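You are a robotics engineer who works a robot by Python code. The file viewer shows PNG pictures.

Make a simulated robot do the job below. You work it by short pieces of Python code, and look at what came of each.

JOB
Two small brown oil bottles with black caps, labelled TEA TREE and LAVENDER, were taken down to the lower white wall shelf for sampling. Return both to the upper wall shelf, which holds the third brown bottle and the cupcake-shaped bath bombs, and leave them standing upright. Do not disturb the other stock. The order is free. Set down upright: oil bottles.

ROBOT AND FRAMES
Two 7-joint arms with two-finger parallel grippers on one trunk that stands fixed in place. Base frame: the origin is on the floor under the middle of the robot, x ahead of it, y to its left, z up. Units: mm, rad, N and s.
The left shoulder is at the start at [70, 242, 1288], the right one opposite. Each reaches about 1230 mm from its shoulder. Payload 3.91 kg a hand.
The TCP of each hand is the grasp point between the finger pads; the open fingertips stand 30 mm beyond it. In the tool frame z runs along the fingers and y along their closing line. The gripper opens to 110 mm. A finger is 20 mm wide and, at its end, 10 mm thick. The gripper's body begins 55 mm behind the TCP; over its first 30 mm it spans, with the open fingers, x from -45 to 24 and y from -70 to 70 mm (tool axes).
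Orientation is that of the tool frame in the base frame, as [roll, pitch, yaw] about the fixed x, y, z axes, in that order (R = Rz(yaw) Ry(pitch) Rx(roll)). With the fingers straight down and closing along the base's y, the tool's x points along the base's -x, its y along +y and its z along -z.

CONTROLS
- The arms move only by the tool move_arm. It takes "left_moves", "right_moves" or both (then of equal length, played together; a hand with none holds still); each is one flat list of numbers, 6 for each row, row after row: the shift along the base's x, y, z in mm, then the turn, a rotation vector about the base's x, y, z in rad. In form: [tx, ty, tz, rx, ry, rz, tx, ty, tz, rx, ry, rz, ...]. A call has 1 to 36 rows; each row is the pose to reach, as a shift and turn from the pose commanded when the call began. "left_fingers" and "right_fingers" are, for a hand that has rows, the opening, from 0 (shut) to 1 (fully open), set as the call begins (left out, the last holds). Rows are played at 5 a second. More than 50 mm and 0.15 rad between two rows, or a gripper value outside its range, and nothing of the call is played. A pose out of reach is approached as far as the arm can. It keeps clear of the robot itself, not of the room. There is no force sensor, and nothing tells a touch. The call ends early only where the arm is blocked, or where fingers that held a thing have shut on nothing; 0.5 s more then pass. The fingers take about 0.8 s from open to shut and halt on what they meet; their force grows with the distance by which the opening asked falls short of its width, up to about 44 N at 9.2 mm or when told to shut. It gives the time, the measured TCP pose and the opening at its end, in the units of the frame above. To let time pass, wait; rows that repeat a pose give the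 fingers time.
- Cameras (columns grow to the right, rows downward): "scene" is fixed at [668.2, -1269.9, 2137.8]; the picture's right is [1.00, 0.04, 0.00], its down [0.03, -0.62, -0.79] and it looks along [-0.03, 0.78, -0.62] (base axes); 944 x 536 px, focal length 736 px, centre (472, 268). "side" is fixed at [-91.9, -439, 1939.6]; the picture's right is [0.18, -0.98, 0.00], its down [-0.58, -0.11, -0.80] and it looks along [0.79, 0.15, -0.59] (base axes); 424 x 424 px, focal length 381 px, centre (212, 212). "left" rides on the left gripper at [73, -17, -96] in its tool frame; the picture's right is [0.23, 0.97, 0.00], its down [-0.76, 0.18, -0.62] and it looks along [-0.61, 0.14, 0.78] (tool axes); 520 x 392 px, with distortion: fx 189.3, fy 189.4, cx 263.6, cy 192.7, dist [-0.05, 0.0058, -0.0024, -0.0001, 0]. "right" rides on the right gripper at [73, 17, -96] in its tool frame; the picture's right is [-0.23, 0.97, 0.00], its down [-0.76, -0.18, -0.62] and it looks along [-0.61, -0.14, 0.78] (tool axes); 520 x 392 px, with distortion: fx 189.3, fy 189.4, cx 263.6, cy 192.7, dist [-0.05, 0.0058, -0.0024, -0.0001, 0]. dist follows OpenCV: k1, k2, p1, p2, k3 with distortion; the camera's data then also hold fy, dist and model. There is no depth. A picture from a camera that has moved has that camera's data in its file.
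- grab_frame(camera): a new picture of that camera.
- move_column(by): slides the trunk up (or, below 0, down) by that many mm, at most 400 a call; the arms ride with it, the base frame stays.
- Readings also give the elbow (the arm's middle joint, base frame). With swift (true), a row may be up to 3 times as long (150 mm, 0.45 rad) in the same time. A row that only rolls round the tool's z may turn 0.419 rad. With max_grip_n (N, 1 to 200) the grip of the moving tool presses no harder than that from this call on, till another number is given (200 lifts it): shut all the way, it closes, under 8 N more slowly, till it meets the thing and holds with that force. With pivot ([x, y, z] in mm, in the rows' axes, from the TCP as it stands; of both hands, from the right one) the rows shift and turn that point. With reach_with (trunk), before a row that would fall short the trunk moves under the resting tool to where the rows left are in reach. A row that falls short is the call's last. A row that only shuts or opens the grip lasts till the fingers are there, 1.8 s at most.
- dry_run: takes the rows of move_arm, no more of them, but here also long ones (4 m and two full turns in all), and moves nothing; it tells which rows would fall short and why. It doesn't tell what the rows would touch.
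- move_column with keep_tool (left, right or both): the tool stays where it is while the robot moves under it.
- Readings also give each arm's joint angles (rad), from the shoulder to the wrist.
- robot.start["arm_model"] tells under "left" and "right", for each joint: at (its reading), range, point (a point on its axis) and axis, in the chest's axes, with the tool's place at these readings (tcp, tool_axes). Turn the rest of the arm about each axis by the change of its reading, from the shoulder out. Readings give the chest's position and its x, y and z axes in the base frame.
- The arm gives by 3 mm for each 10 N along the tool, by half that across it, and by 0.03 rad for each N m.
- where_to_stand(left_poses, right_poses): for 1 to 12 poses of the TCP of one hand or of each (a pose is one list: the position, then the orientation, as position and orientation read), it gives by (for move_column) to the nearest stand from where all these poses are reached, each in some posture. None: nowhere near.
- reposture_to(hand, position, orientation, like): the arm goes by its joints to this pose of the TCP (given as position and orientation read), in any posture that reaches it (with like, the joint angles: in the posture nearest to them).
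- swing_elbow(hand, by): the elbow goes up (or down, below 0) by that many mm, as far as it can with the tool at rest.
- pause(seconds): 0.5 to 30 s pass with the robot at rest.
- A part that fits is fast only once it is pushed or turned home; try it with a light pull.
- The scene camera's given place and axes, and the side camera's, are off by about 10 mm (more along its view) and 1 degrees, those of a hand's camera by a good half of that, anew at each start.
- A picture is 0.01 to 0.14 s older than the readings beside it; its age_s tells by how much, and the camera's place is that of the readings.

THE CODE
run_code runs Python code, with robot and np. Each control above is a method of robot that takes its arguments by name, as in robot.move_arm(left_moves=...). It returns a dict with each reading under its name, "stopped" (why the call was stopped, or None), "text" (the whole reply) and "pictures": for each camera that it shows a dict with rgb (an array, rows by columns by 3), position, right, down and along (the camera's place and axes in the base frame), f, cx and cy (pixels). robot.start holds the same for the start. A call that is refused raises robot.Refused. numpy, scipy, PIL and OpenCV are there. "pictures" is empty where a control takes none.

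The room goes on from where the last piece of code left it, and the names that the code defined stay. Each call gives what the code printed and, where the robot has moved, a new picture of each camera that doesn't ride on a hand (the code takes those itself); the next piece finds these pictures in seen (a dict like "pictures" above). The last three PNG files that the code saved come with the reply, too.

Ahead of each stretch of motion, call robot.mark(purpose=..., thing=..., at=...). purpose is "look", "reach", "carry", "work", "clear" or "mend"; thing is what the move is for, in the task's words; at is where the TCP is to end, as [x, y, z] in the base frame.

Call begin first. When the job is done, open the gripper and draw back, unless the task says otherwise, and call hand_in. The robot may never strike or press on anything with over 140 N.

Request:
begin()

```text
The code runs in /workdir/runs/start0.
time: 0.0
left_position: [436.8, -84.0, 1652.0]
left_orientation: [3.141, -0.002, -3.139]
left_grip_width: 110.0
left_joint angles: [2.199, 0.272, -1.096, 1.723, -0.803, 2.005, -1.361]
left_elbow: [489.6, 354.7, 1610.6]
right_position: [462.8, -613.3, 1614.8]
right_orientation: [3.14, -0.001, -3.142]
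right_grip_width: 109.8
right_joint angles: [2.112, -0.188, 1.077, 1.703, 0.906, 2.005, 1.337]
right_elbow: [521.9, -174.7, 1580.2]
trunk travel left (down, up): [-733.0, 207.0]
chest position: [11.5, -0.5, 1287.8]
chest axes: [[1.0, 0.0, -0.0087], [0.0, 1.0, 0.0012], [0.0087, -0.0012, 1.0]]
at 0 s; pictures: scene, side
```

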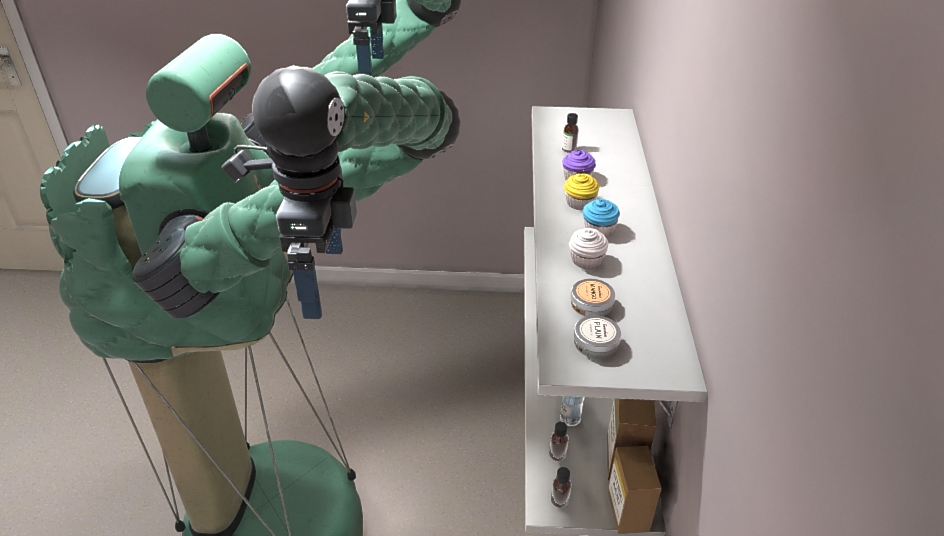

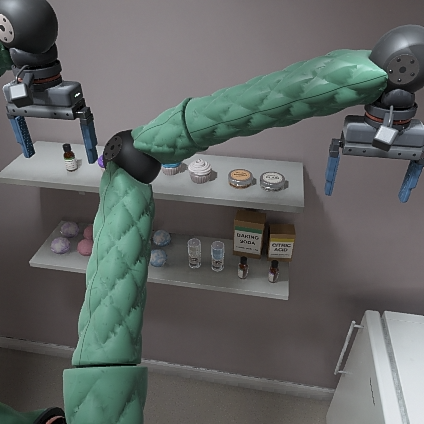

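```python
from PIL import Image
import cv2, json
print(robot.start.keys())
print(robot.start['arm_model'])
P={}
for c in ['scene','side','left','right']:
    r=robot.grab_frame(camera=c)
    p=r['pictures'][c]; P[c]=p
    print(c,{k:v for k,v in p.items() if k!='rgb'})
def crop(p,box,s,name):
    im=Image.fromarray(p['rgb']).crop(box)
    im=im.resize((im.width*s,im.height*s),Image.BICUBIC); im.save(name)
crop(P['scene'],(500,360,720,536),5,'a.png')
crop(P['side'],(170,140,320,310),6,'b.png')
Image.fromarray(np.hstack([P['left']['rgb'],P['right']['rgb']])).save('c.png')
```

```text
dict_keys(['stopped', 'text', 'time', 'left_position', 'left_orientation', 'left_grip_width', 'left_joint angles', 'left_elbow', 'right_position', 'right_orientation', 'right_grip_width', 'right_joint angles', 'right_elbow', 'trunk travel left (down, up)', 'chest position', 'chest axes', 'pictures', 'arm_model'])
{'left': {'at': [2.19894, 0.27279, -1.09624, 1.72212, -0.80215, 2.00538, -1.36205], 'range': [[-1.15192, 2.96706], [-0.40143, 2.56563], [-2.56563, 2.56563], [0.03491, 2.51327], [-2.86234, 2.86234], [-2.00713, 2.00713], [-3.00197, 3.00197]], 'point': [[58.8, 157.4, 1.1], [58.8, 244.1, 1.0], [184.4, 287.9, 93.8], [474.5, 358.4, 329.5], [471.4, 221.8, 420.2], [405.3, -79.2, 562.4], [406.2, -79.3, 507.4]], 'axis': [[0.0, -1.0, 0.0012], [-0.5947, 0.001, 0.804], [-0.7742, -0.2701, -0.5723], [0.6279, -0.4408, -0.6414], [0.1948, 0.8869, -0.4189], [0.9782, -0.2072, 0.0162], [-0.0163, 0.0011, 0.9999]], 'slides': [False, False, False, False, False, False, False], 'tcp': [408.4, -79.5, 372.4], 'tool_axes': [[-0.9999, 0.0, -0.0163], [0.0001, 1.0, -0.0011], [0.0163, -0.0011, -0.9999]]}, 'right': {'at': [2.11132, -0.18902, 1.07652, 1.70309, 0.90652, 2.00608, 1.33762], 'range': [[-1.15192, 2.96706],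 [-0.40143, 2.56563], [-2.56563, 2.56563], [0.03491, 2.51327], [-2.86234, 2.86234], [-2.00713, 2.00713], [-3.00197, 3.00197]], 'point': [[58.8, -154.3, 1.5], [58.8, -240.9, 1.6], [194.7, -210.4, 84.7], [507.9, -171.1, 297.0], [503.6, -309.2, 385.3], [430.3, -608.4, 528.0], [431.2, -608.5, 473.0]], 'axis': [[0.0, -1.0, 0.0012], [0.522, -0.001, -0.853], [0.8378, 0.1884, 0.5125], [0.5355, -0.4669, -0.7038], [-0.2162, -0.8813, 0.4202], [0.9729, -0.2305, 0.0171], [0.017, -0.0025, -0.9999]], 'slides': [False, False, False, False, False, False, False], 'tcp': [433.5, -608.8, 338.0], 'tool_axes': [[-0.9999, -0.0005, -0.017], [-0.0005, 1.0, -0.0025], [0.017, -0.0025, -0.9999]]}}
scene {'position': array([  668.2, -1269.9,  2137.8]), 'right': array([0.9991, 0.0431, 0.    ]), 'down': array([ 0.0267, -0.6188, -0.7851]), 'along': array([-0.0338,  0.7844, -0.6193]), 'f': 736.3, 'cx': 472.0, 'cy': 268.0, 'age_s': 0.032}
side {'position': array([ -91.9, -439. , 1939.6]), 'right': array([ 0.1805, -0.9836,  0.    ]), 'down': array([-0.5846, -0.1073, -0.8042]), 'along': array([ 0.791 ,  0.1451, -0.5943]), 'f': 381.0, 'cx': 212.0, 'cy': 212.0, 'age_s': 0.018}
left {'position': array([ 364.7, -100.5, 1747.3]), 'right': array([-0.2273,  0.9739,  0.001 ]), 'down': array([0.7618, 0.1771, 0.6232]), 'along': array([ 0.6067,  0.1424, -0.7821]), 'f': 189.3, 'cx': 263.6, 'cy': 192.7, 'fy': 189.4, 'dist': array([-0.05  ,  0.0058, -0.0024, -0.0001,  0.    ]), 'model': 'radial', 'age_s': 0.026}
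right {'position': array([ 388.1, -597.1, 1711.1]), 'right': array([2.280e-01, 9.737e-01, 4.000e-04]), 'down': array([ 0.7607, -0.1784,  0.6241]), 'along': array([ 0.6078, -0.1419, -0.7813]), 'f': 189.3, 'cx': 263.6, 'cy': 192.7, 'fy': 189.4, 'dist': array([-0.05  ,  0.0058, -0.0024, -0.0001,  0.    ]), 'model': 'radial', 'age_s': 0.026}
at 0 s; pictures: a.png, b.png, c.png
```

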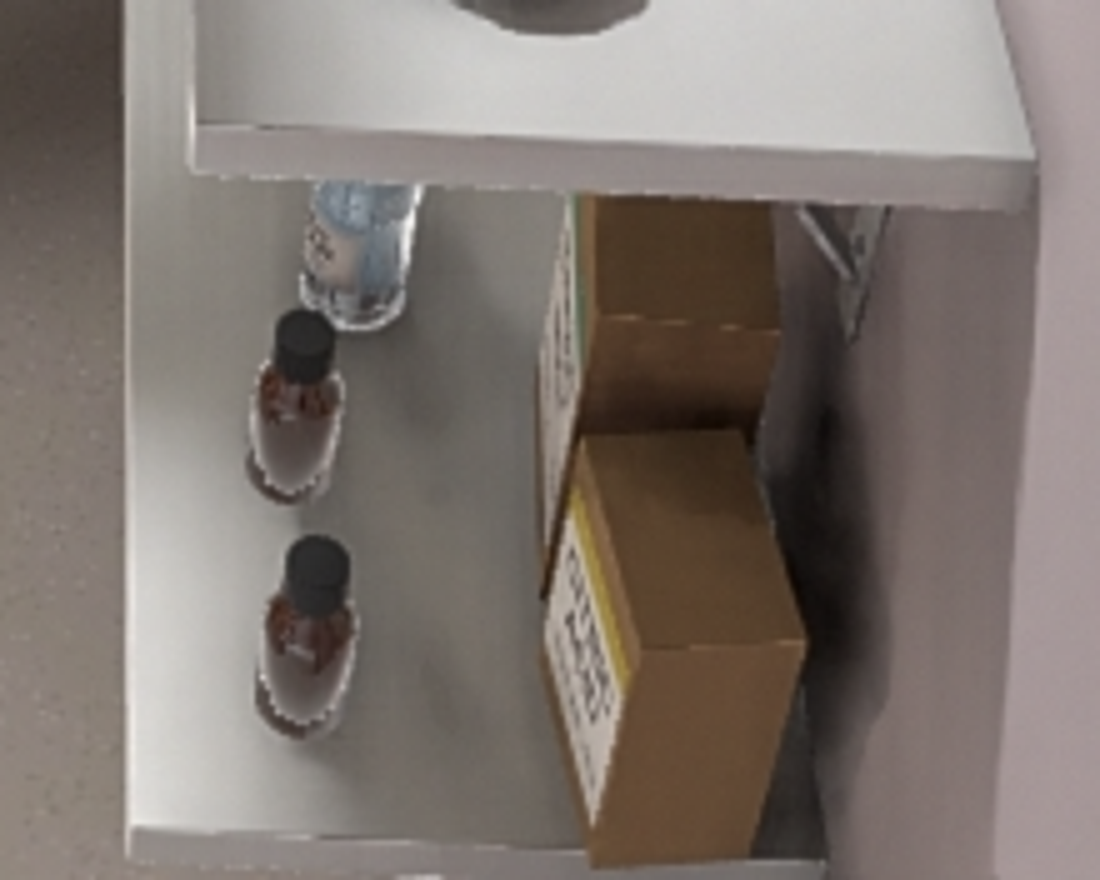

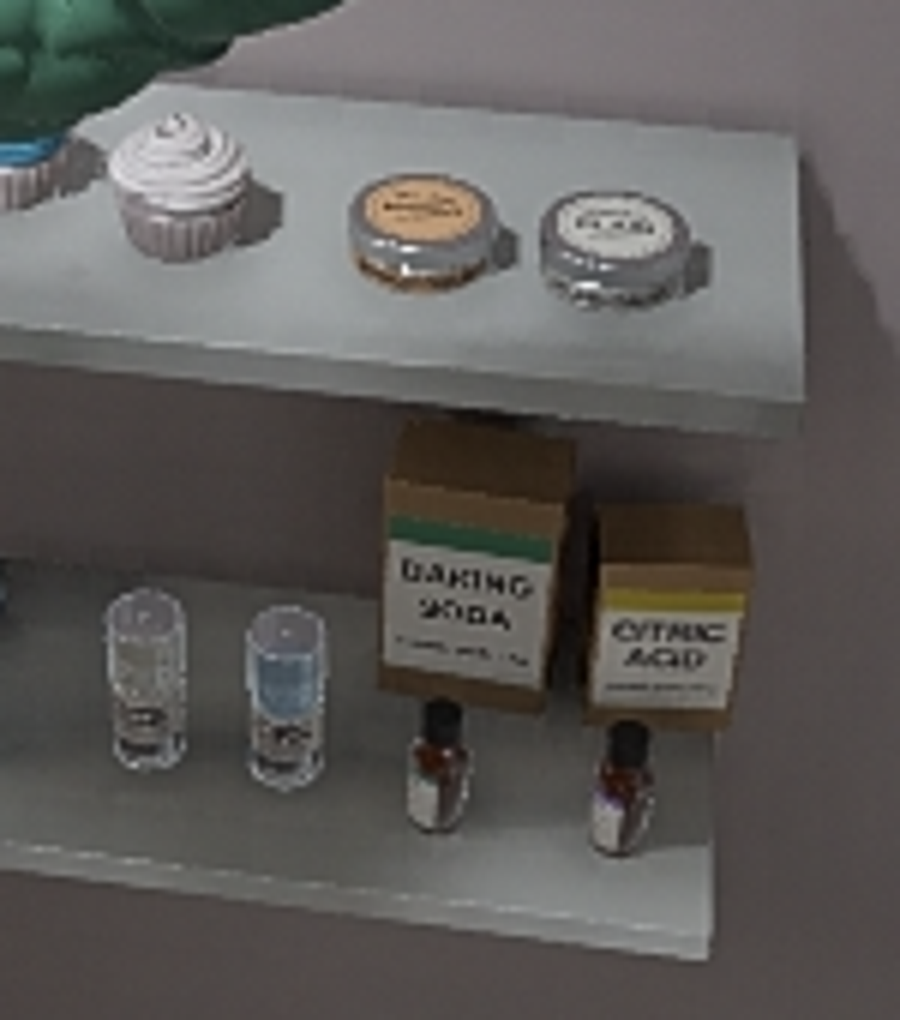

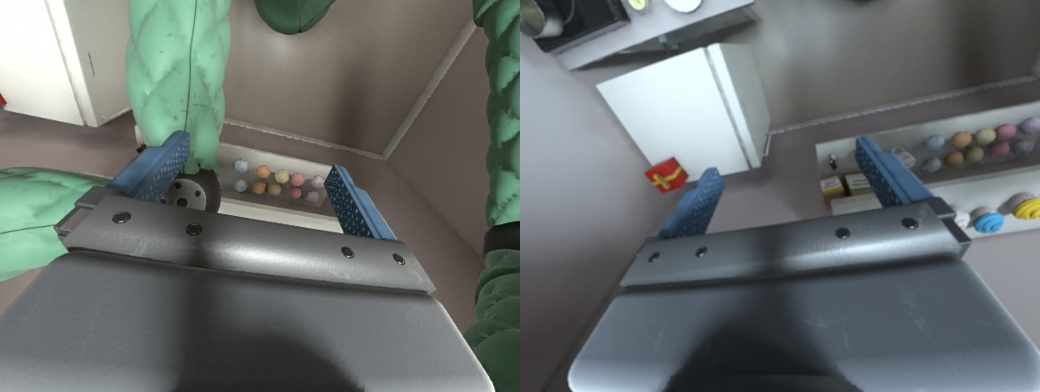

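```python
from scipy.spatial.transform import Rotation as Rot
np.set_printoptions(precision=3,suppress=True,linewidth=150)
def ray(p,u,v):
    if 'dist' in p:
        K=np.array([[p['f'],0,p['cx']],[0,p['fy'],p['cy']],[0,0,1.]])
        x,y=cv2.undistortPoints(np.array([[[u,v]]],float),K,np.array(p['dist']))[0,0]
    else: x,y=(u-p['cx'])/p['f'],(v-p['cy'])/p['f']
    d=np.array(p['along'])+x*np.array(p['right'])+y*np.array(p['down'])
    return np.array(p['position'],float),d/np.linalg.norm(d)
def tri(*rs):
    A=np.zeros((3,3));b=np.zeros(3)
    for o,d in rs:
        M=np.eye(3)-np.outer(d,d);A+=M;b+=M@o
    X=np.linalg.solve(A,b)
    return X,[round(float(np.linalg.norm(np.cross(X-o,d))),1) for o,d in rs]
def onz(p,u,v,z):
    o,d=ray(p,u,v);return o+d*(z-o[2])/d[2]
def proj(p,X):
    q=np.array(X,float)-p['position'];c=np.array([q@p['right'],q@p['down'],q@p['along']])
    if 'dist' in p:
        K=np.array([[p['f'],0,p['cx']],[0,p['fy'],p['cy']],[0,0,1.]])
        return cv2.projectPoints(c[None],np.zeros(3),np.zeros(3),K,np.array(p['dist']))[0][0,0]
    return np.array([p['cx']+p['f']*c[0]/c[2],p['cy']+p['f']*c[1]/c[2]])
sa=lambda x,y:(500+x/5,360+y/5)
sb=lambda x,y:(170+x/6,140+y/6)
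pairs={'tea cap':(sa(305,331),sb(443,708)),'lav cap':(sa(318,558),sb(630,730)),
'tea base':(sa(288,467),sb(436,815)),'lav base':(sa(298,702),sb(618,838)),
'up FR':(sa(195,125),sb(804,401)),'up BR':(sa(1035,158),sb(797,137)),
'low FR':(sa(131,827),sb(709,935)),
'citric top FR':(sa(640,648),sb(752,565)),'citric top FL':(sa(580,437),sb(600,560)),'citric top BR':(sa(805,643),sb(745,508)),
'plain':((597,330),sb(615,222)),'mango':((593,292),sb(423,205)),'white cup':((589,231),sb(174,122)),
'third cap':((573,116),(67,145.5)),'third base':((569,148),(72,169)),'low FL':((524,227),(29,262)),'up BL':((632,109),(22,142))}
for k,(a,b) in pairs.items():
    print(k,*tri(ray(P['scene'],*a),ray(P['side'],*b)))
crop(P['scene'],(500,90,720,400),4,'a.png')
crop(P['side'],(0,110,180,290),6,'b.png')
crop(P['right'],(280,90,520,260),5,'c.png')
```

```text
tea cap [ 797.789 -385.264 1091.323] [11.2, 11.2]
lav cap [ 797.507 -484.455 1092.391] [11.6, 11.6]
tea base [ 797.25  -385.2   1011.767] [10.7, 10.7]
lav base [ 796.903 -486.174 1011.735] [12.0, 12.0]
up FR [ 737.551 -534.646 1356.576] [9.1, 9.1]
up BR [ 977.005 -533.714 1354.145] [9.7, 9.7]
low FR [ 737.58  -537.26  1010.108] [12.3, 12.3]
citric top FR [ 895.077 -542.55  1132.296] [13.1, 13.1]
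citric top FL [ 884.352 -460.112 1132.771] [12.4, 12.4]
citric top BR [ 948.232 -537.907 1130.613] [12.3, 12.3]
plain [ 824.901 -445.421 1384.774] [8.9, 8.9]
mango [ 826.236 -355.891 1383.778] [8.5, 8.5]
white cup [ 825.272 -237.004 1417.638] [7.1, 7.1]
third cap [ 820.702  155.564 1432.663] [4.4, 4.4]
third base [ 818.784  157.203 1355.363] [4.2, 4.2]
low FL [ 740.345  360.042 1003.845] [6.6, 6.6]
up BL [ 996.812  439.793 1324.149] [14.2, 14.2]
at 0 s; pictures: a.png, b.png, c.png
```

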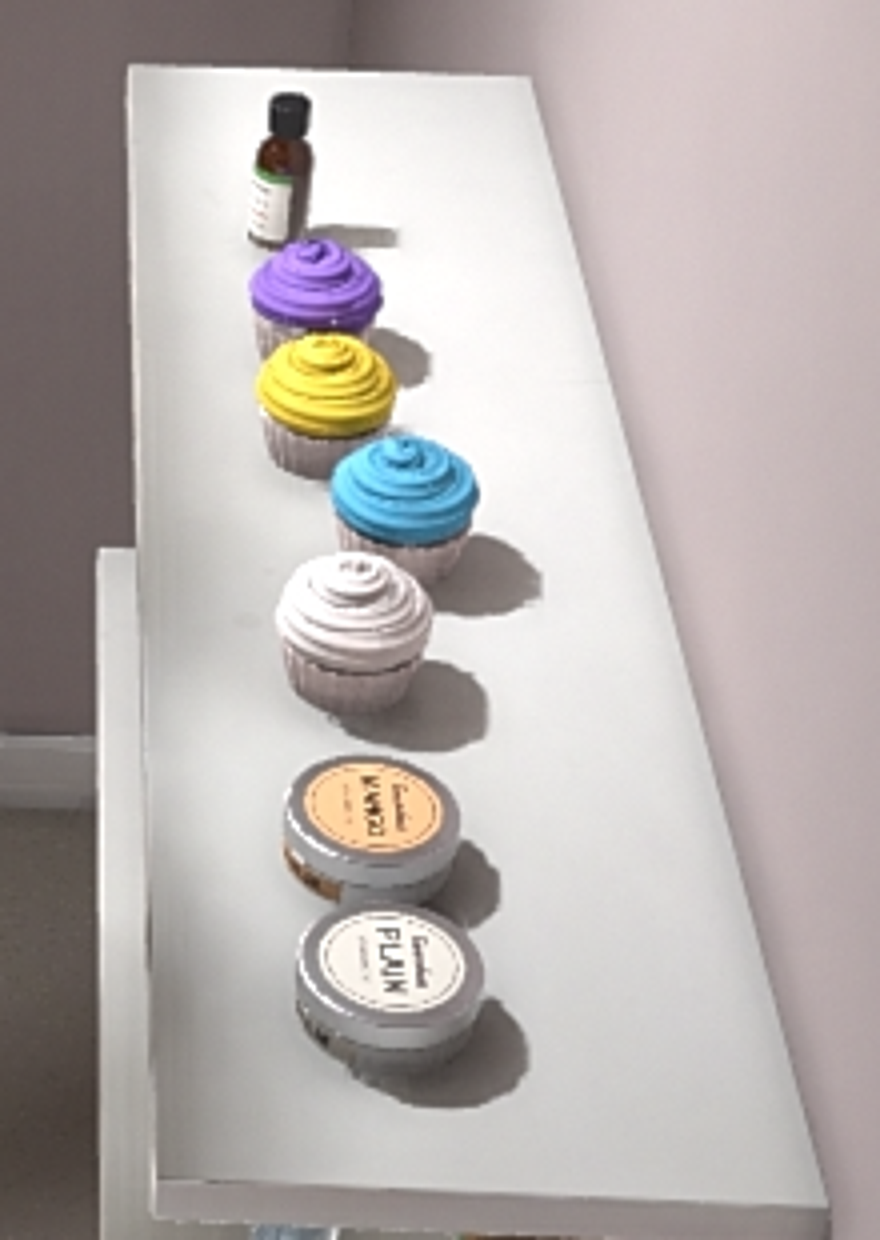

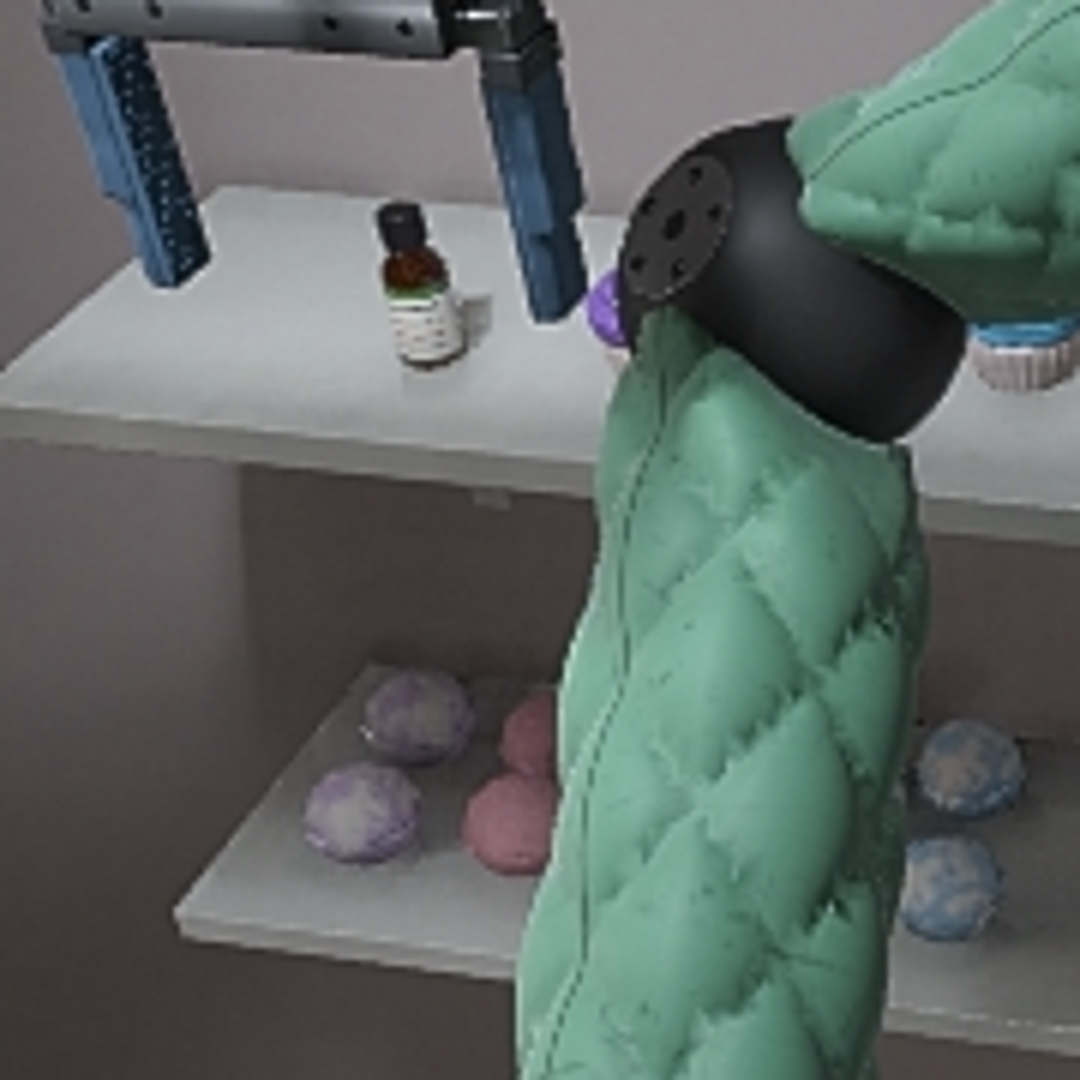

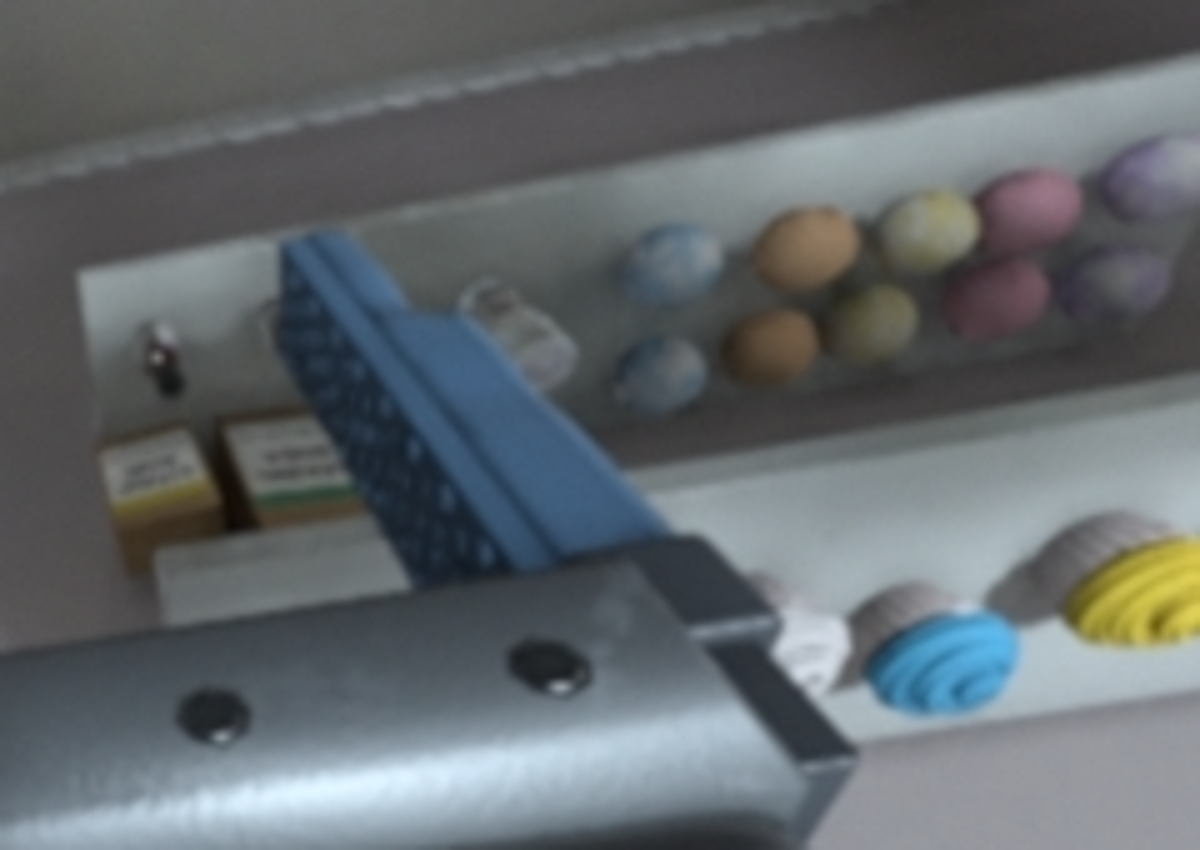

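```python
S=robot.start
def Rof(o): return Rot.from_euler('xyz',o)
def Rtool(pitch_deg,yaw_deg=0):
    a=np.radians(pitch_deg)
    z=np.array([np.cos(a),0,-np.sin(a)]);y=np.array([0,1.,0]);x=np.cross(y,z)
    return Rot.from_euler('z',np.radians(yaw_deg))*Rot.from_matrix(np.c_[x,y,z])
def fk(hand,q,st):
    m=S['arm_model'][hand];R=np.eye(3);t=np.zeros(3);pts=[]
    for i in range(7):
        p=np.array(m['point'][i]);a=np.array(m['axis'][i]);a/=np.linalg.norm(a)
        pts.append(R@p+t)
        Ri=Rot.from_rotvec(a*(q[i]-m['at'][i])).as_matrix()
        t=t+R@(p-Ri@p);R=R@Ri
    pts.append(R@np.array(m['tcp'])+t)
    C=np.array(st['chest axes']).T;c=np.array(st['chest position'])
    return np.array(pts)@C.T+c, C@R@np.array(m['tool_axes']).T
print(fk('right',S['right_joint angles'],S))
for hand in ['right','left']:
    p0=np.array(S[hand+'_position']);R0=Rof(S[hand+'_orientation'])
    rows=[]
    for p,R in [((660,-485,1110),Rtool(25)),((797,-485,1045),Rtool(25)),((640,-460,1120),Rtool(25)),((640,100,1440),Rtool(25)),((810,230,1400),Rtool(25)),((810,300,1390),Rtool(25))]:
        rows+=list(np.array(p)-p0)+list((R*R0.inv()).as_rotvec())
    r=robot.dry_run(**{hand+'_moves':[float(x) for x in rows]})
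    print(hand,r['text'],[k for k in r])
crop(P['scene'],(260,200,380,330),8,'a.png')
crop(P['side'],(314,110,424,220),9,'b.png')
crop(P['scene'],(330,0,420,90),8,'c.png')
```

```text
(array([[  70.313, -154.802, 1288.603],
       [  70.314, -241.402, 1288.599],
       [ 206.908, -211.164, 1370.662],
       [ 521.855, -172.513, 1580.507],
       [ 518.197, -310.794, 1668.555],
       [ 445.89 , -610.251, 1811.23 ],
       [ 446.303, -610.288, 1756.222],
       [ 447.406, -610.435, 1621.201]]), array([[-1.   , -0.   ,  0.008],
       [-0.   ,  1.   , -0.001],
       [-0.008, -0.001, -1.   ]]))
right right hand would fall short: row 1, 2, 3, 4, 5, 6 (row 1: the arm would meet the robot's body; short by 209.0 mm and 0.436 rad; another posture of the arm reaches the last pose; with reach_with the robot looks for a place from which the rows are in reach) ['stopped', 'text', 'right hand would fall short', 'pictures']
left left hand would fall short: row 1, 2, 3, 4, 5, 6 (row 1: the arm would meet the other arm; short by 678.0 mm and 1.082 rad; another posture of the arm reaches the last pose; with reach_with the robot looks for a place from which the rows are in reach) ['stopped', 'text', 'left hand would fall short', 'pictures']
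at 0 s; pictures: scene, side, a.png, b.png, c.png
```

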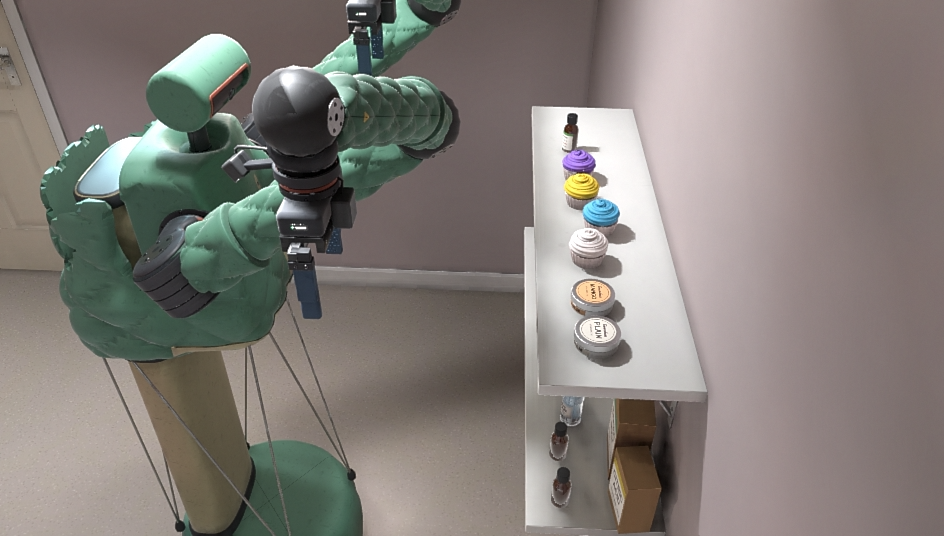

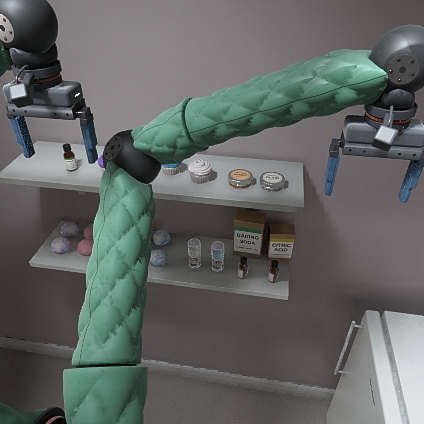

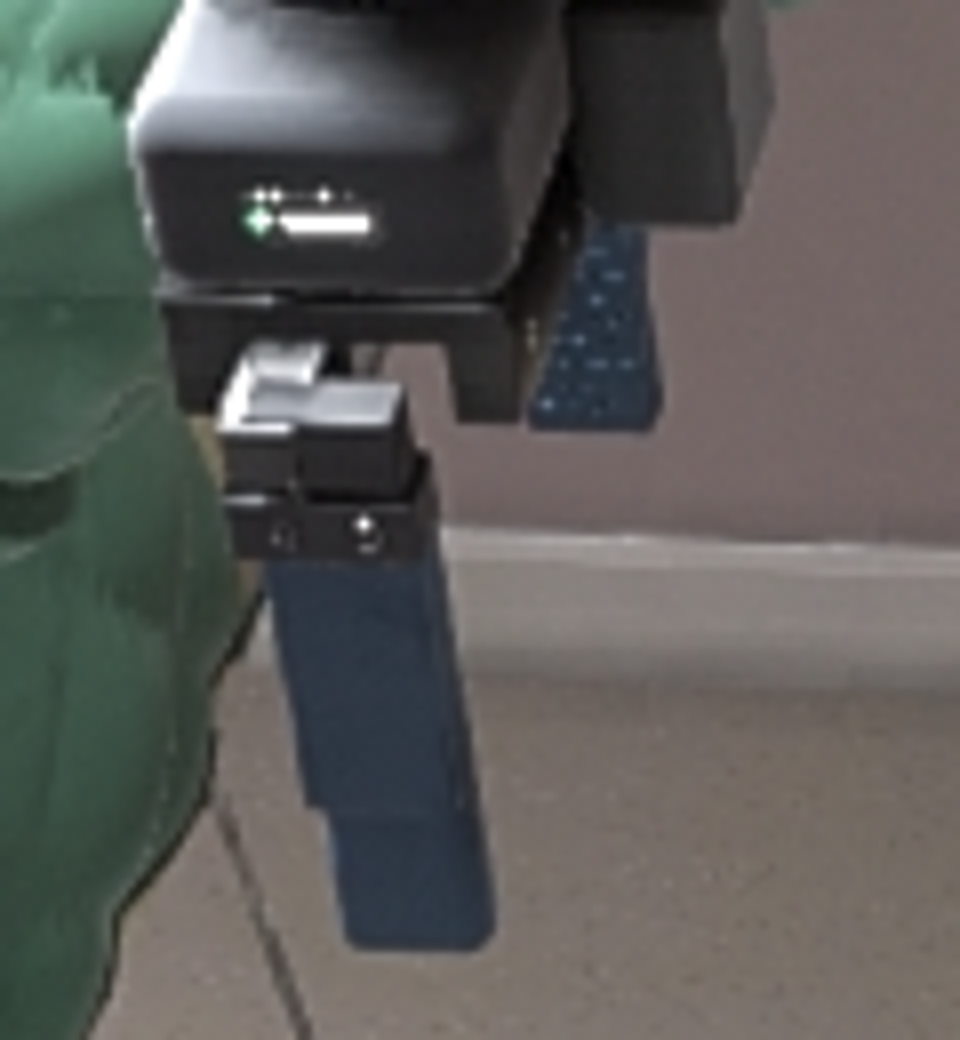

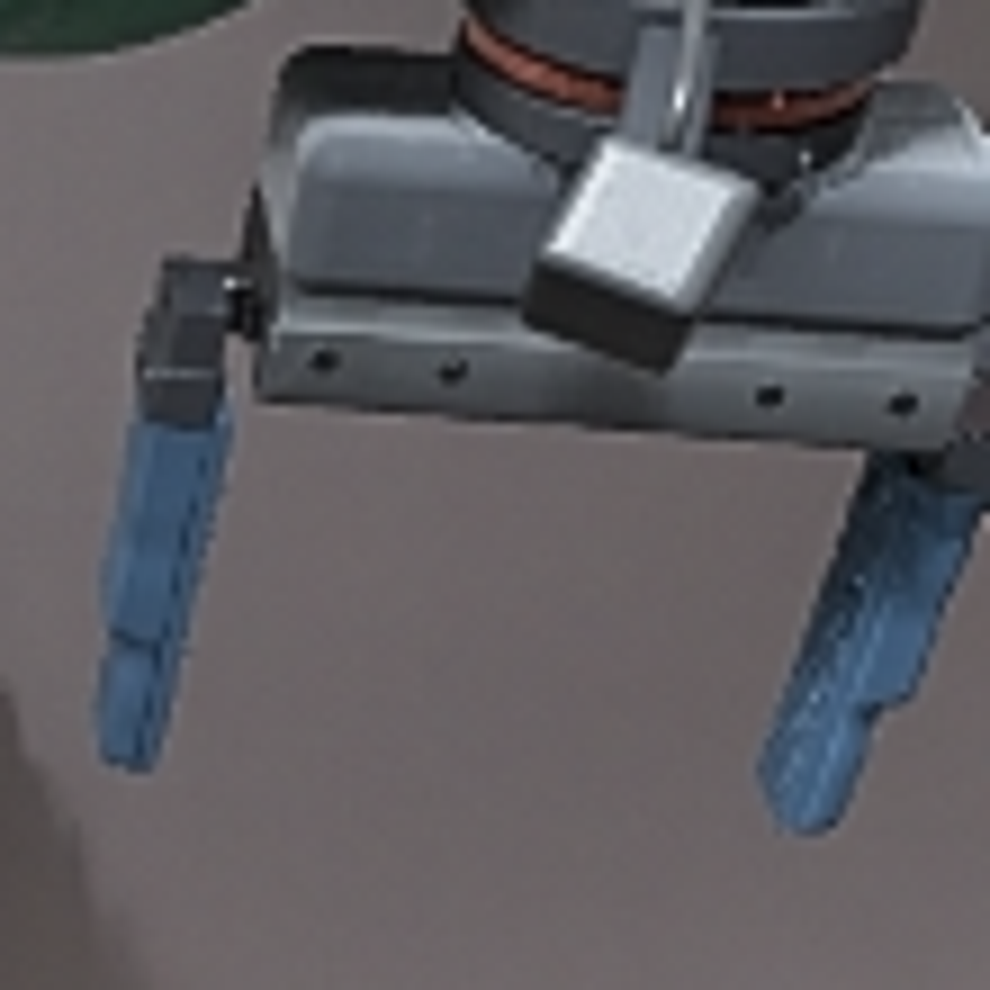

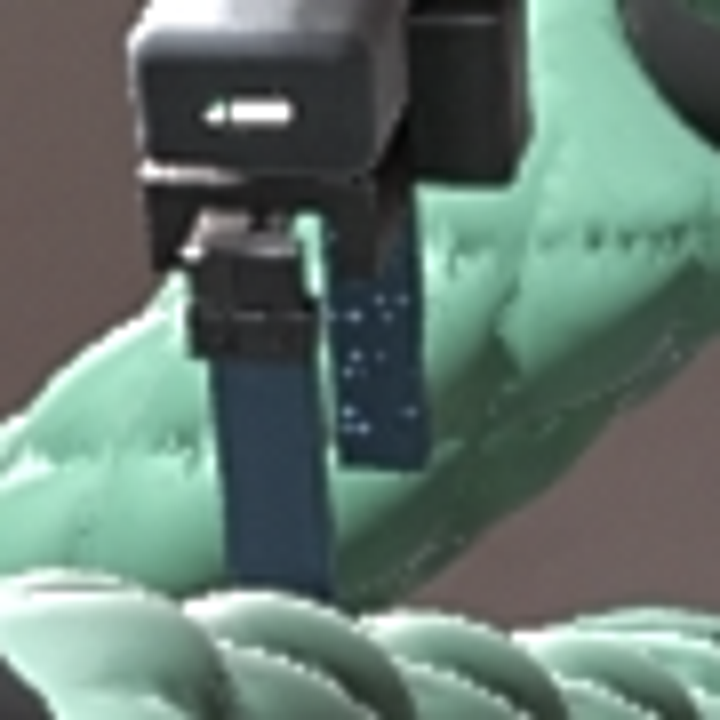

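```python
from scipy.optimize import least_squares
def adj(p,d):
    q=dict(p);R=Rot.from_rotvec(d[3:6])
    q['position']=np.array(p['position'])+d[:3]
    for k in['right','down','along']:q[k]=R.apply(np.array(p[k]))
    return q
def tp(st,hand,v): return np.array(st[hand+'_position'])+Rof(st[hand+'_orientation']).apply(v)
known=[('scene',tp(S,'right',[0,-65,30]),(260+418/8,200+948/8)),('scene',tp(S,'right',[0,55,30]),(260+592/8,200+430/8)),
('scene',tp(S,'left',[0,55,30]),(330+384/8,468/8)),
('side',tp(S,'right',[10,60,30]),(314+128/9,110+770/9)),('side',tp(S,'right',[10,-60,30]),(314+806/9,110+835/9)),
('side',tp(S,'left',[10,60,30]),(163/6,110+287/6)),('side',tp(S,'left',[10,-60,30]),(549/6,110+322/6))]
for c,X,uv in known: print(c,proj(P[c],X)-uv)
rc=lambda x,y:(280+x/5-.5,90+y/5-.5)
obs={k:{'scene':a,'side':b} for k,(a,b) in pairs.items()}
obs['up BL']={'scene':(500+530/4,90+77/4),'side':(218/6,110+187/6)}
obs['low FL']={'scene':(500+98/4,90+548/4),'side':(175/6,110+912/6)}
obs['third cap']={'scene':(500+290/4,90+99/4),'side':(398/6,110+211/6)}
obs['third base']={'scene':(500+276/4,90+237/4),'side':(433/6,110+348/6)}
obs['lav cap']['right']=rc(171,388);obs['low FR']['right']=rc(80,280);obs['up FR']['right']=rc(156,570)
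keys=list(obs);cams=['scene','side','right']
X0=np.array([tri(*[ray(P[c],*uv) for c,uv in obs[k].items()])[0] for k in keys])
def res(v):
    C={c:adj(P[c],v[6*i:6*i+6]) for i,c in enumerate(cams)};X=dict(zip(keys,v[18:].reshape(-1,3)))
    r=[]
    for i,s in enumerate([1,1,.55]): r+=list(v[6*i:6*i+3]/(8*s))+list(v[6*i+3:6*i+6]/(.012*s))
    for c,Y,uv in known:r+=list((proj(C[c],Y)-uv)/1.2)
    for k in keys:
        for c,uv in obs[k].items():r+=list((proj(C[c],X[k])-uv)/.7)
    for a,b in [('up FR','up BR'),('up FR','up BL'),('up FR','third base'),('low FR','low FL'),('low FR','tea base'),('low FR','lav base')]:r.append((X[a][2]-X[b][2])/1.5)
    for a,b in [('up FR','low FR'),('tea cap','tea base'),('lav cap','lav base')]:r+=list((X[a]-X[b])[:2]/1.5)
    return np.array(r)
sol=least_squares(res,np.r_[np.zeros(18),X0.ravel()],x_scale='jac')
print(sol.cost,sol.x[:18].reshape(3,6))
XB=dict(zip(keys,sol.x[18:].reshape(-1,3)));DC={c:sol.x[6*i:6*i+6] for i,c in enumerate(cams)}
for k in keys:print(k,XB[k])
off=np.array(S['right_position'])-fk('right',S['right_joint angles'],S)[0][-1]
rng=np.array(S['arm_model']['right']['range'])
def ik(p,R,q0,elbow=None,st=S):
    def f(q):
        pts,Rm=fk('right',q,st)
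        r=list(pts[-1]+off-p)+list(300*(Rot.from_matrix(Rm)*R.inv()).as_rotvec())
        r+=list(.01*(pts[3]-elbow)) if elbow is not None else list(2*(q-q0))
        return r
    s=least_squares(f,np.clip(q0,rng[:,0]+.01,rng[:,1]-.01),bounds=(rng[:,0],rng[:,1]))
    return s.x,np.linalg.norm(s.fun[:6]),fk('right',s.x,st)[0][3]
q0=np.array(S['right_joint angles'])
for el in [(250,-300,780),(200,-500,830),(150,-700,1000),(150,-780,1250),(300,-600,1600)]:
    print(el,*ik(np.array([680,-485,1100]),Rtool(25),q0,np.array(el)))
```

```text
scene [-2.948  6.194]
scene [-3.609  4.709]
scene [-6.718  0.527]
side [12.201  3.69 ]
side [14.522  4.291]
side [2.963 0.828]
side [3.866 1.14 ]
15.066803106725649 [[  0.357  -7.709  -2.461   0.004  -0.008   0.011]
 [-13.515 -10.683  11.662  -0.001   0.01   -0.009]
 [  1.412   2.502   4.694  -0.005   0.001   0.002]]
tea cap [ 790.968 -396.791 1090.784]
lav cap [ 791.126 -497.268 1093.206]
tea base [ 790.941 -396.287 1010.39 ]
lav base [ 790.948 -497.4   1009.936]
up FR [ 730.886 -550.187 1358.82 ]
up BR [ 967.949 -548.607 1359.118]
low FR [ 731.296 -549.765 1009.782]
citric top FR [ 887.59  -556.159 1133.835]
citric top FL [ 876.654 -473.607 1134.414]
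citric top BR [ 940.396 -551.306 1133.555]
plain [ 817.197 -460.621 1387.935]
mango [ 818.071 -370.958 1387.092]
white cup [ 816.352 -252.196 1421.683]
third cap [ 807.139  138.814 1441.68 ]
third base [ 808.243  140.698 1360.03 ]
low FL [ 730.062  345.964 1009.7  ]
up BL [ 967.691  350.437 1358.224]
(250, -300, 780) [ 1.924 -0.401  2.159  2.294  2.688  1.534  0.985] 0.13421563282252635 [ 555.908  -58.641 1445.569]
(200, -500, 830) [ 1.924 -0.401  2.159  2.294  2.688  1.534  0.985] 0.12005485647754084 [ 555.897  -58.639 1445.603]
(150, -700, 1000) [2.334 0.014 2.566 2.295 2.565 1.221 0.438] 0.0942758240007125 [ 482.387 -269.487 1639.678]
(150, -780, 1250) [2.334 0.014 2.566 2.295 2.565 1.221 0.438] 0.1197455322440211 [ 482.334 -269.568 1639.733]
(300, -600, 1600) [2.334 0.014 2.566 2.295 2.565 1.22  0.438] 0.08914649813059476 [ 482.329 -269.495 1639.744]
at 0 s; pictures: none, as the robot has not moved
```

```python
rs=np.random.default_rng(0)
pre=np.array([660,-495,1105.])
for el in [(250,-300,780),(200,-500,830),(150,-700,1000),(150,-780,1250),(300,-600,1600)]:
    seenq=[]
    for k in range(12):
        q,e,E=ik(pre,Rtool(25),rs.uniform(rng[:,0],rng[:,1]),np.array(el))
        if e<1 and np.linalg.norm(E-el)<200 and not any(np.abs(q-s).max()<.1 for s in seenq):
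            seenq.append(q)
            path=np.array([fk('right',q0+(q-q0)*t,S)[0] for t in np.linspace(0,1,21)])
            print(el,q,E,'dq',np.abs(q-q0).max().round(2),'max x tcp',path[:,-1,0].max().round(),'min y',path[:,-1,1].min().round())
p0=np.array(S['right_position']);R0=Rof(S['right_orientation'])
def dry(wps,hand='right',p0=p0,R0=R0):
    rows=[]
    for p,R in wps: rows+=list(np.array(p)-p0)+list((R*R0.inv()).as_rotvec())
    return robot.dry_run(**{hand+'_moves':[float(x) for x in rows]})['text']
for via in [[((600,-400,1500),Rtool(50))],[((620,-300,1450),Rtool(30)),((620,-300,1200),Rtool(25))],[((620,-750,1400),Rtool(50)),((620,-750,1150),Rtool(30))],[((650,-600,1550),Rtool(30))],[((560,-600,1200),Rtool(80))]]:
    print(dry(via+[(pre,Rtool(25))]))
```

```text
(250, -300, 780) [ 0.291  0.077  0.58   2.322 -2.673  1.588  2.787] [ 254.495 -303.22   782.542] dq 3.58 max x tcp 676.0 min y -610.0
(250, -300, 780) [ 0.291  0.077  0.58   2.323  0.469 -1.588 -0.354] [ 254.433 -303.177  782.514] dq 3.59 max x tcp 691.0 min y -753.0
(200, -500, 830) [ 0.174  0.275  0.478  2.322 -2.597  1.468  3.002] [ 192.153 -404.614  786.251] dq 3.5 max x tcp 672.0 min y -613.0
(200, -500, 830) [ 0.093  0.433  0.413  2.323  0.585 -1.367  0.021] [ 149.336 -482.061  809.358] dq 3.37 max x tcp 685.0 min y -769.0
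(200, -500, 830) [ 0.038  0.553  0.37   2.322 -2.538  1.29  -3.002] [ 121.886 -536.933  837.12 ] dq 4.34 max x tcp 668.0 min y -621.0
(150, -700, 1000) [-0.151  0.971  0.266  2.323  0.594 -1.02   0.563] [  60.987 -693.253  989.322] dq 3.03 max x tcp 681.0 min y -784.0
(150, -780, 1250) [ 1.951  1.64  -2.165  2.323  0.338 -0.732  1.276] [  71.869 -783.011 1266.773] dq 3.24 max x tcp 714.0 min y -671.0
(150, -780, 1250) [ 1.953  1.64  -2.166  2.322 -2.804  0.732 -1.866] [  71.921 -783.011 1266.757] dq 3.71 max x tcp 721.0 min y -628.0
(300, -600, 1600) [-0.441  2.433 -0.323  2.322 -0.459 -0.81   2.762] [ 273.986 -602.381 1637.954] dq 2.81 max x tcp 706.0 min y -760.0
(300, -600, 1600) [-0.441  2.433 -0.323  2.322  2.683  0.81  -0.38 ] [ 274.025 -602.389 1637.922] dq 2.62 max x tcp 702.0 min y -843.0
right hand would fall short: row 1, 2 (row 1: the arm would meet the robot's body; short by 178.0 mm and 0.454 rad; another posture of the arm reaches the last pose; with reach_with the robot looks for a place from which the rows are in reach)
right hand would fall short: row 1, 2, 3 (row 1: the arm would meet the robot's body; short by 303.0 mm and 0.82 rad; another posture of the arm reaches the last pose; with reach_with the robot looks for a place from which the rows are in reach)
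every row is in reach
right hand would fall short: row 2 (row 2: the arm would meet the robot's body; short by 205.0 mm and 0.035 rad; another posture of the arm reaches the last pose; with reach_with the robot looks for a place from which the rows are in reach)
right hand would fall short: row 2 (row 2: the arm would meet the robot's body; short by 116.0 mm and 0.628 rad; another posture of the arm reaches the last pose; with reach_with the robot looks for a place from which the rows are in reach)
at 0 s; pictures: scene, side
```

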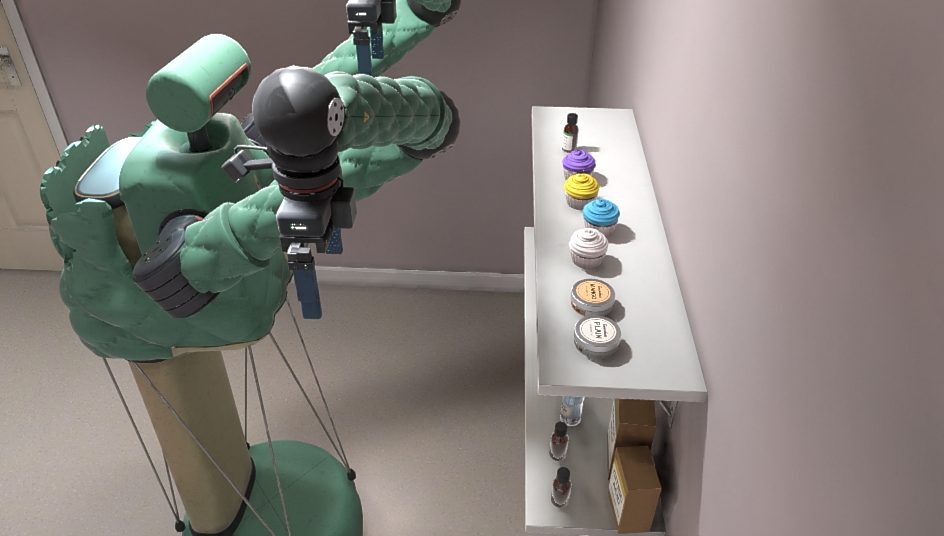

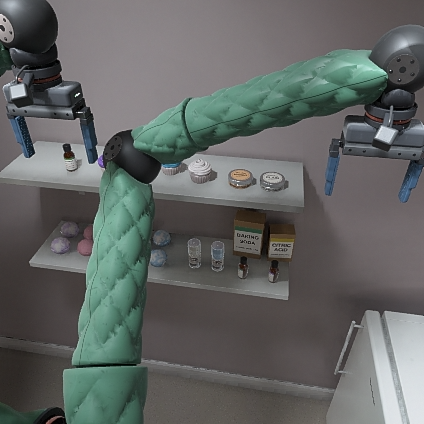

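```python
C={c:adj(P[c],DC[c]) for c in cams}
print('fridge top corner back-left',tri(ray(C['side'],366,311),ray(C['right'],231,172)))
Xf=tri(ray(C['side'],366,311),ray(C['right'],231,172))[0]
print('fridge front-left',onz(C['right'],200,43,Xf[2]),'front-right',onz(C['right'],77,85,Xf[2]))
print(dry([((620,-750,1400),Rtool(50)),((620,-750,1150),Rtool(30)),(pre,Rtool(25)),((790,-495,1045),Rtool(25)),((660,-440,1120),Rtool(25)),((660,100,1420),Rtool(25,20)),((800,280,1400),Rtool(25,20))]))
for el in [(200,-500,830),(150,-700,1000)]:
    q,e,E=ik(pre,Rtool(25),np.array([0.,0.6,0.4,2.3,0.58,-1.3,0.2]),np.array(el))
    print(q,E)
    for t in np.linspace(0,1,11):
        pts,Rm=fk('right',q0+(q-q0)*t,S);pts=pts+off
        print(round(t,1),'tcp',pts[-1].round(),'wr',pts[5].round(),'el',pts[3].round(),Rm[:,2].round(2))
    for p,R in [((790,-495,1045),Rtool(25)),((660,-440,1120),Rtool(25)),((660,-300,1200),Rtool(25,5)),((660,-100,1320),Rtool(25,10)),((660,100,1420),Rtool(25,20)),((800,210,1400),Rtool(25,20)),((800,280,1400),Rtool(25,20))]:
        q,e,E=ik(np.array(p,float),R,q);print(p,q,round(e,1),E.round())
crop(P['right'],(0,0,300,260),3,'a.png')
```

```text
fridge top corner back-left (array([ 932.388, -899.175,  759.674]), [25.0, 25.0])
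fridge front-left [ 321.822 -848.091  759.674] front-right [  318.502 -1475.133   759.674]
right hand would fall short: row 6, 7 (row 6: the arm would meet the robot's body; short by 604.0 mm and 0.349 rad; another posture of the arm reaches the last pose; with reach_with the robot looks for a place from which the rows are in reach)
[ 0.093  0.433  0.413  2.323  0.585 -1.367  0.021] [ 149.336 -482.062  809.358]
0.0 tcp [ 463. -613. 1615.] wr [ 461. -613. 1805.] el [ 537. -175. 1574.] [ 0.01 -0.   -1.  ]
0.1 tcp [ 440. -689. 1554.] wr [ 495. -633. 1728.] el [ 589. -208. 1481.] [-0.29 -0.3  -0.91]
0.2 tcp [ 406. -743. 1535.] wr [ 515. -644. 1655.] el [ 619. -240. 1378.] [-0.57 -0.52 -0.63]
0.3 tcp [ 387. -769. 1550.] wr [ 527. -646. 1589.] el [ 627. -272. 1271.] [-0.73 -0.65 -0.2 ]
0.4 tcp [ 401. -767. 1580.] wr [ 533. -640. 1527.] el [ 612. -304. 1165.] [-0.69 -0.67  0.28]
0.5 tcp [ 453. -740. 1600.] wr [ 535. -628. 1470.] el [ 574. -335. 1066.] [-0.43 -0.59  0.68]
0.6 tcp [ 533. -694. 1585.] wr [ 535. -609. 1415.] el [ 517. -367.  977.] [-0.01 -0.45  0.89]
0.7 tcp [ 619. -638. 1520.] wr [ 532. -585. 1360.] el [ 443. -397.  904.] [ 0.46 -0.28  0.84]
0.8 tcp [ 682. -582. 1406.] wr [ 525. -558. 1303.] el [ 356. -427.  850.] [ 0.83 -0.13  0.54]
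0.9 tcp [ 700. -532. 1259.] wr [ 511. -527. 1244.] el [ 262. -456.  816.] [ 1.   -0.03  0.08]
1.0 tcp [ 660. -495. 1105.] wr [ 488. -495. 1185.] el [ 165. -485.  803.] [ 0.91 -0.   -0.42]
(790, -495, 1045) [ 0.23   0.387  0.261  2.04   0.478 -1.197 -0.046] 0.0 [ 218. -454.  813.]
(660, -440, 1120) [ 0.146  0.387  0.322  2.385  0.483 -1.442  0.074] 0.0 [ 177. -456.  803.]
(660, -300, 1200) [ 0.39   0.312  0.053  2.482  0.346 -1.701  0.19 ] 0.0 [ 300. -410.  827.]
(660, -100, 1320) [ 0.779  0.089 -0.341  2.423  0.124 -2.007  0.331] 0.0 [ 474. -277.  929.]
(660, 100, 1420) [ 1.113 -0.039 -0.628  2.183  0.248 -2.007  0.601] 0.0 [ 568. -199. 1077.]
(800, 210, 1400) [ 1.149 -0.117 -0.701  1.794  0.177 -1.692  0.587] 0.0 [ 569. -154. 1096.]
(800, 280, 1400) [ 1.181 -0.206 -0.75   1.683  0.127 -1.657  0.629] 0.0 [ 566. -106. 1115.]
[-0.151  0.971  0.266  2.323  0.594 -1.02   0.563] [  60.987 -693.253  989.322]
0.0 tcp [ 463. -613. 1615.] wr [ 461. -613. 1805.] el [ 537. -175. 1574.] [ 0.01 -0.   -1.  ]
0.1 tcp [ 423. -703. 1543.] wr [ 483. -657. 1717.] el [ 594. -236. 1469.] [-0.31 -0.25 -0.92]
0.2 tcp [ 365. -763. 1520.] wr [ 487. -683. 1642.] el [ 621. -297. 1352.] [-0.64 -0.42 -0.64]
0.3 tcp [ 322. -786. 1544.] wr [ 484. -693. 1582.] el [ 614. -357. 1234.] [-0.85 -0.49 -0.2 ]
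0.4 tcp [ 322. -776. 1593.] wr [ 481. -689. 1534.] el [ 575. -416. 1125.] [-0.83 -0.46  0.31]
0.5 tcp [ 375. -737. 1634.] wr [ 483. -672. 1491.] el [ 510. -472. 1033.] [-0.57 -0.34  0.75]
0.6 tcp [ 470. -680. 1633.] wr [ 491. -645. 1448.] el [ 425. -525.  966.] [-0.11 -0.18  0.98]
0.7 tcp [ 579. -617. 1571.] wr [ 502. -611. 1397.] el [ 330. -575.  928.] [ 0.4  -0.03  0.92]
0.8 tcp [ 664. -560. 1446.] wr [ 510. -573. 1335.] el [ 234. -620.  920.] [0.81 0.07 0.58]
0.9 tcp [ 696. -518. 1279.] wr [ 508. -534. 1263.] el [ 146. -661.  940.] [0.99 0.08 0.08]
1.0 tcp [ 660. -495. 1105.] wr [ 488. -495. 1185.] el [  76. -696.  983.] [ 0.91 -0.   -0.42]
(790, -495, 1045) [ 0.165  0.841 -0.026  2.04   0.51  -0.958  0.445] 0.0 [ 166. -644.  938.]
(660, -440, 1120) [ 0.003  0.869  0.155  2.385  0.521 -1.181  0.555] 0.0 [ 108. -658.  944.]
(660, -300, 1200) [ 0.414  0.732 -0.153  2.482  0.471 -1.52   0.602] 0.0 [ 267. -599.  931.]
(660, -100, 1320) [ 0.904  0.358 -0.512  2.423  0.343 -1.933  0.664] 0.0 [ 493. -414.  997.]
(660, 100, 1420) [ 1.162  0.025 -0.677  2.183  0.323 -1.983  0.692] 0.0 [ 578. -232. 1100.]
(800, 210, 1400) [ 1.197 -0.065 -0.758  1.794  0.24  -1.676  0.662] 0.0 [ 581. -181. 1117.]
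(800, 280, 1400) [ 1.229 -0.159 -0.806  1.683  0.192 -1.645  0.7  ] 0.0 [ 578. -130. 1135.]
at 0 s; pictures: scene, side, a.png
```

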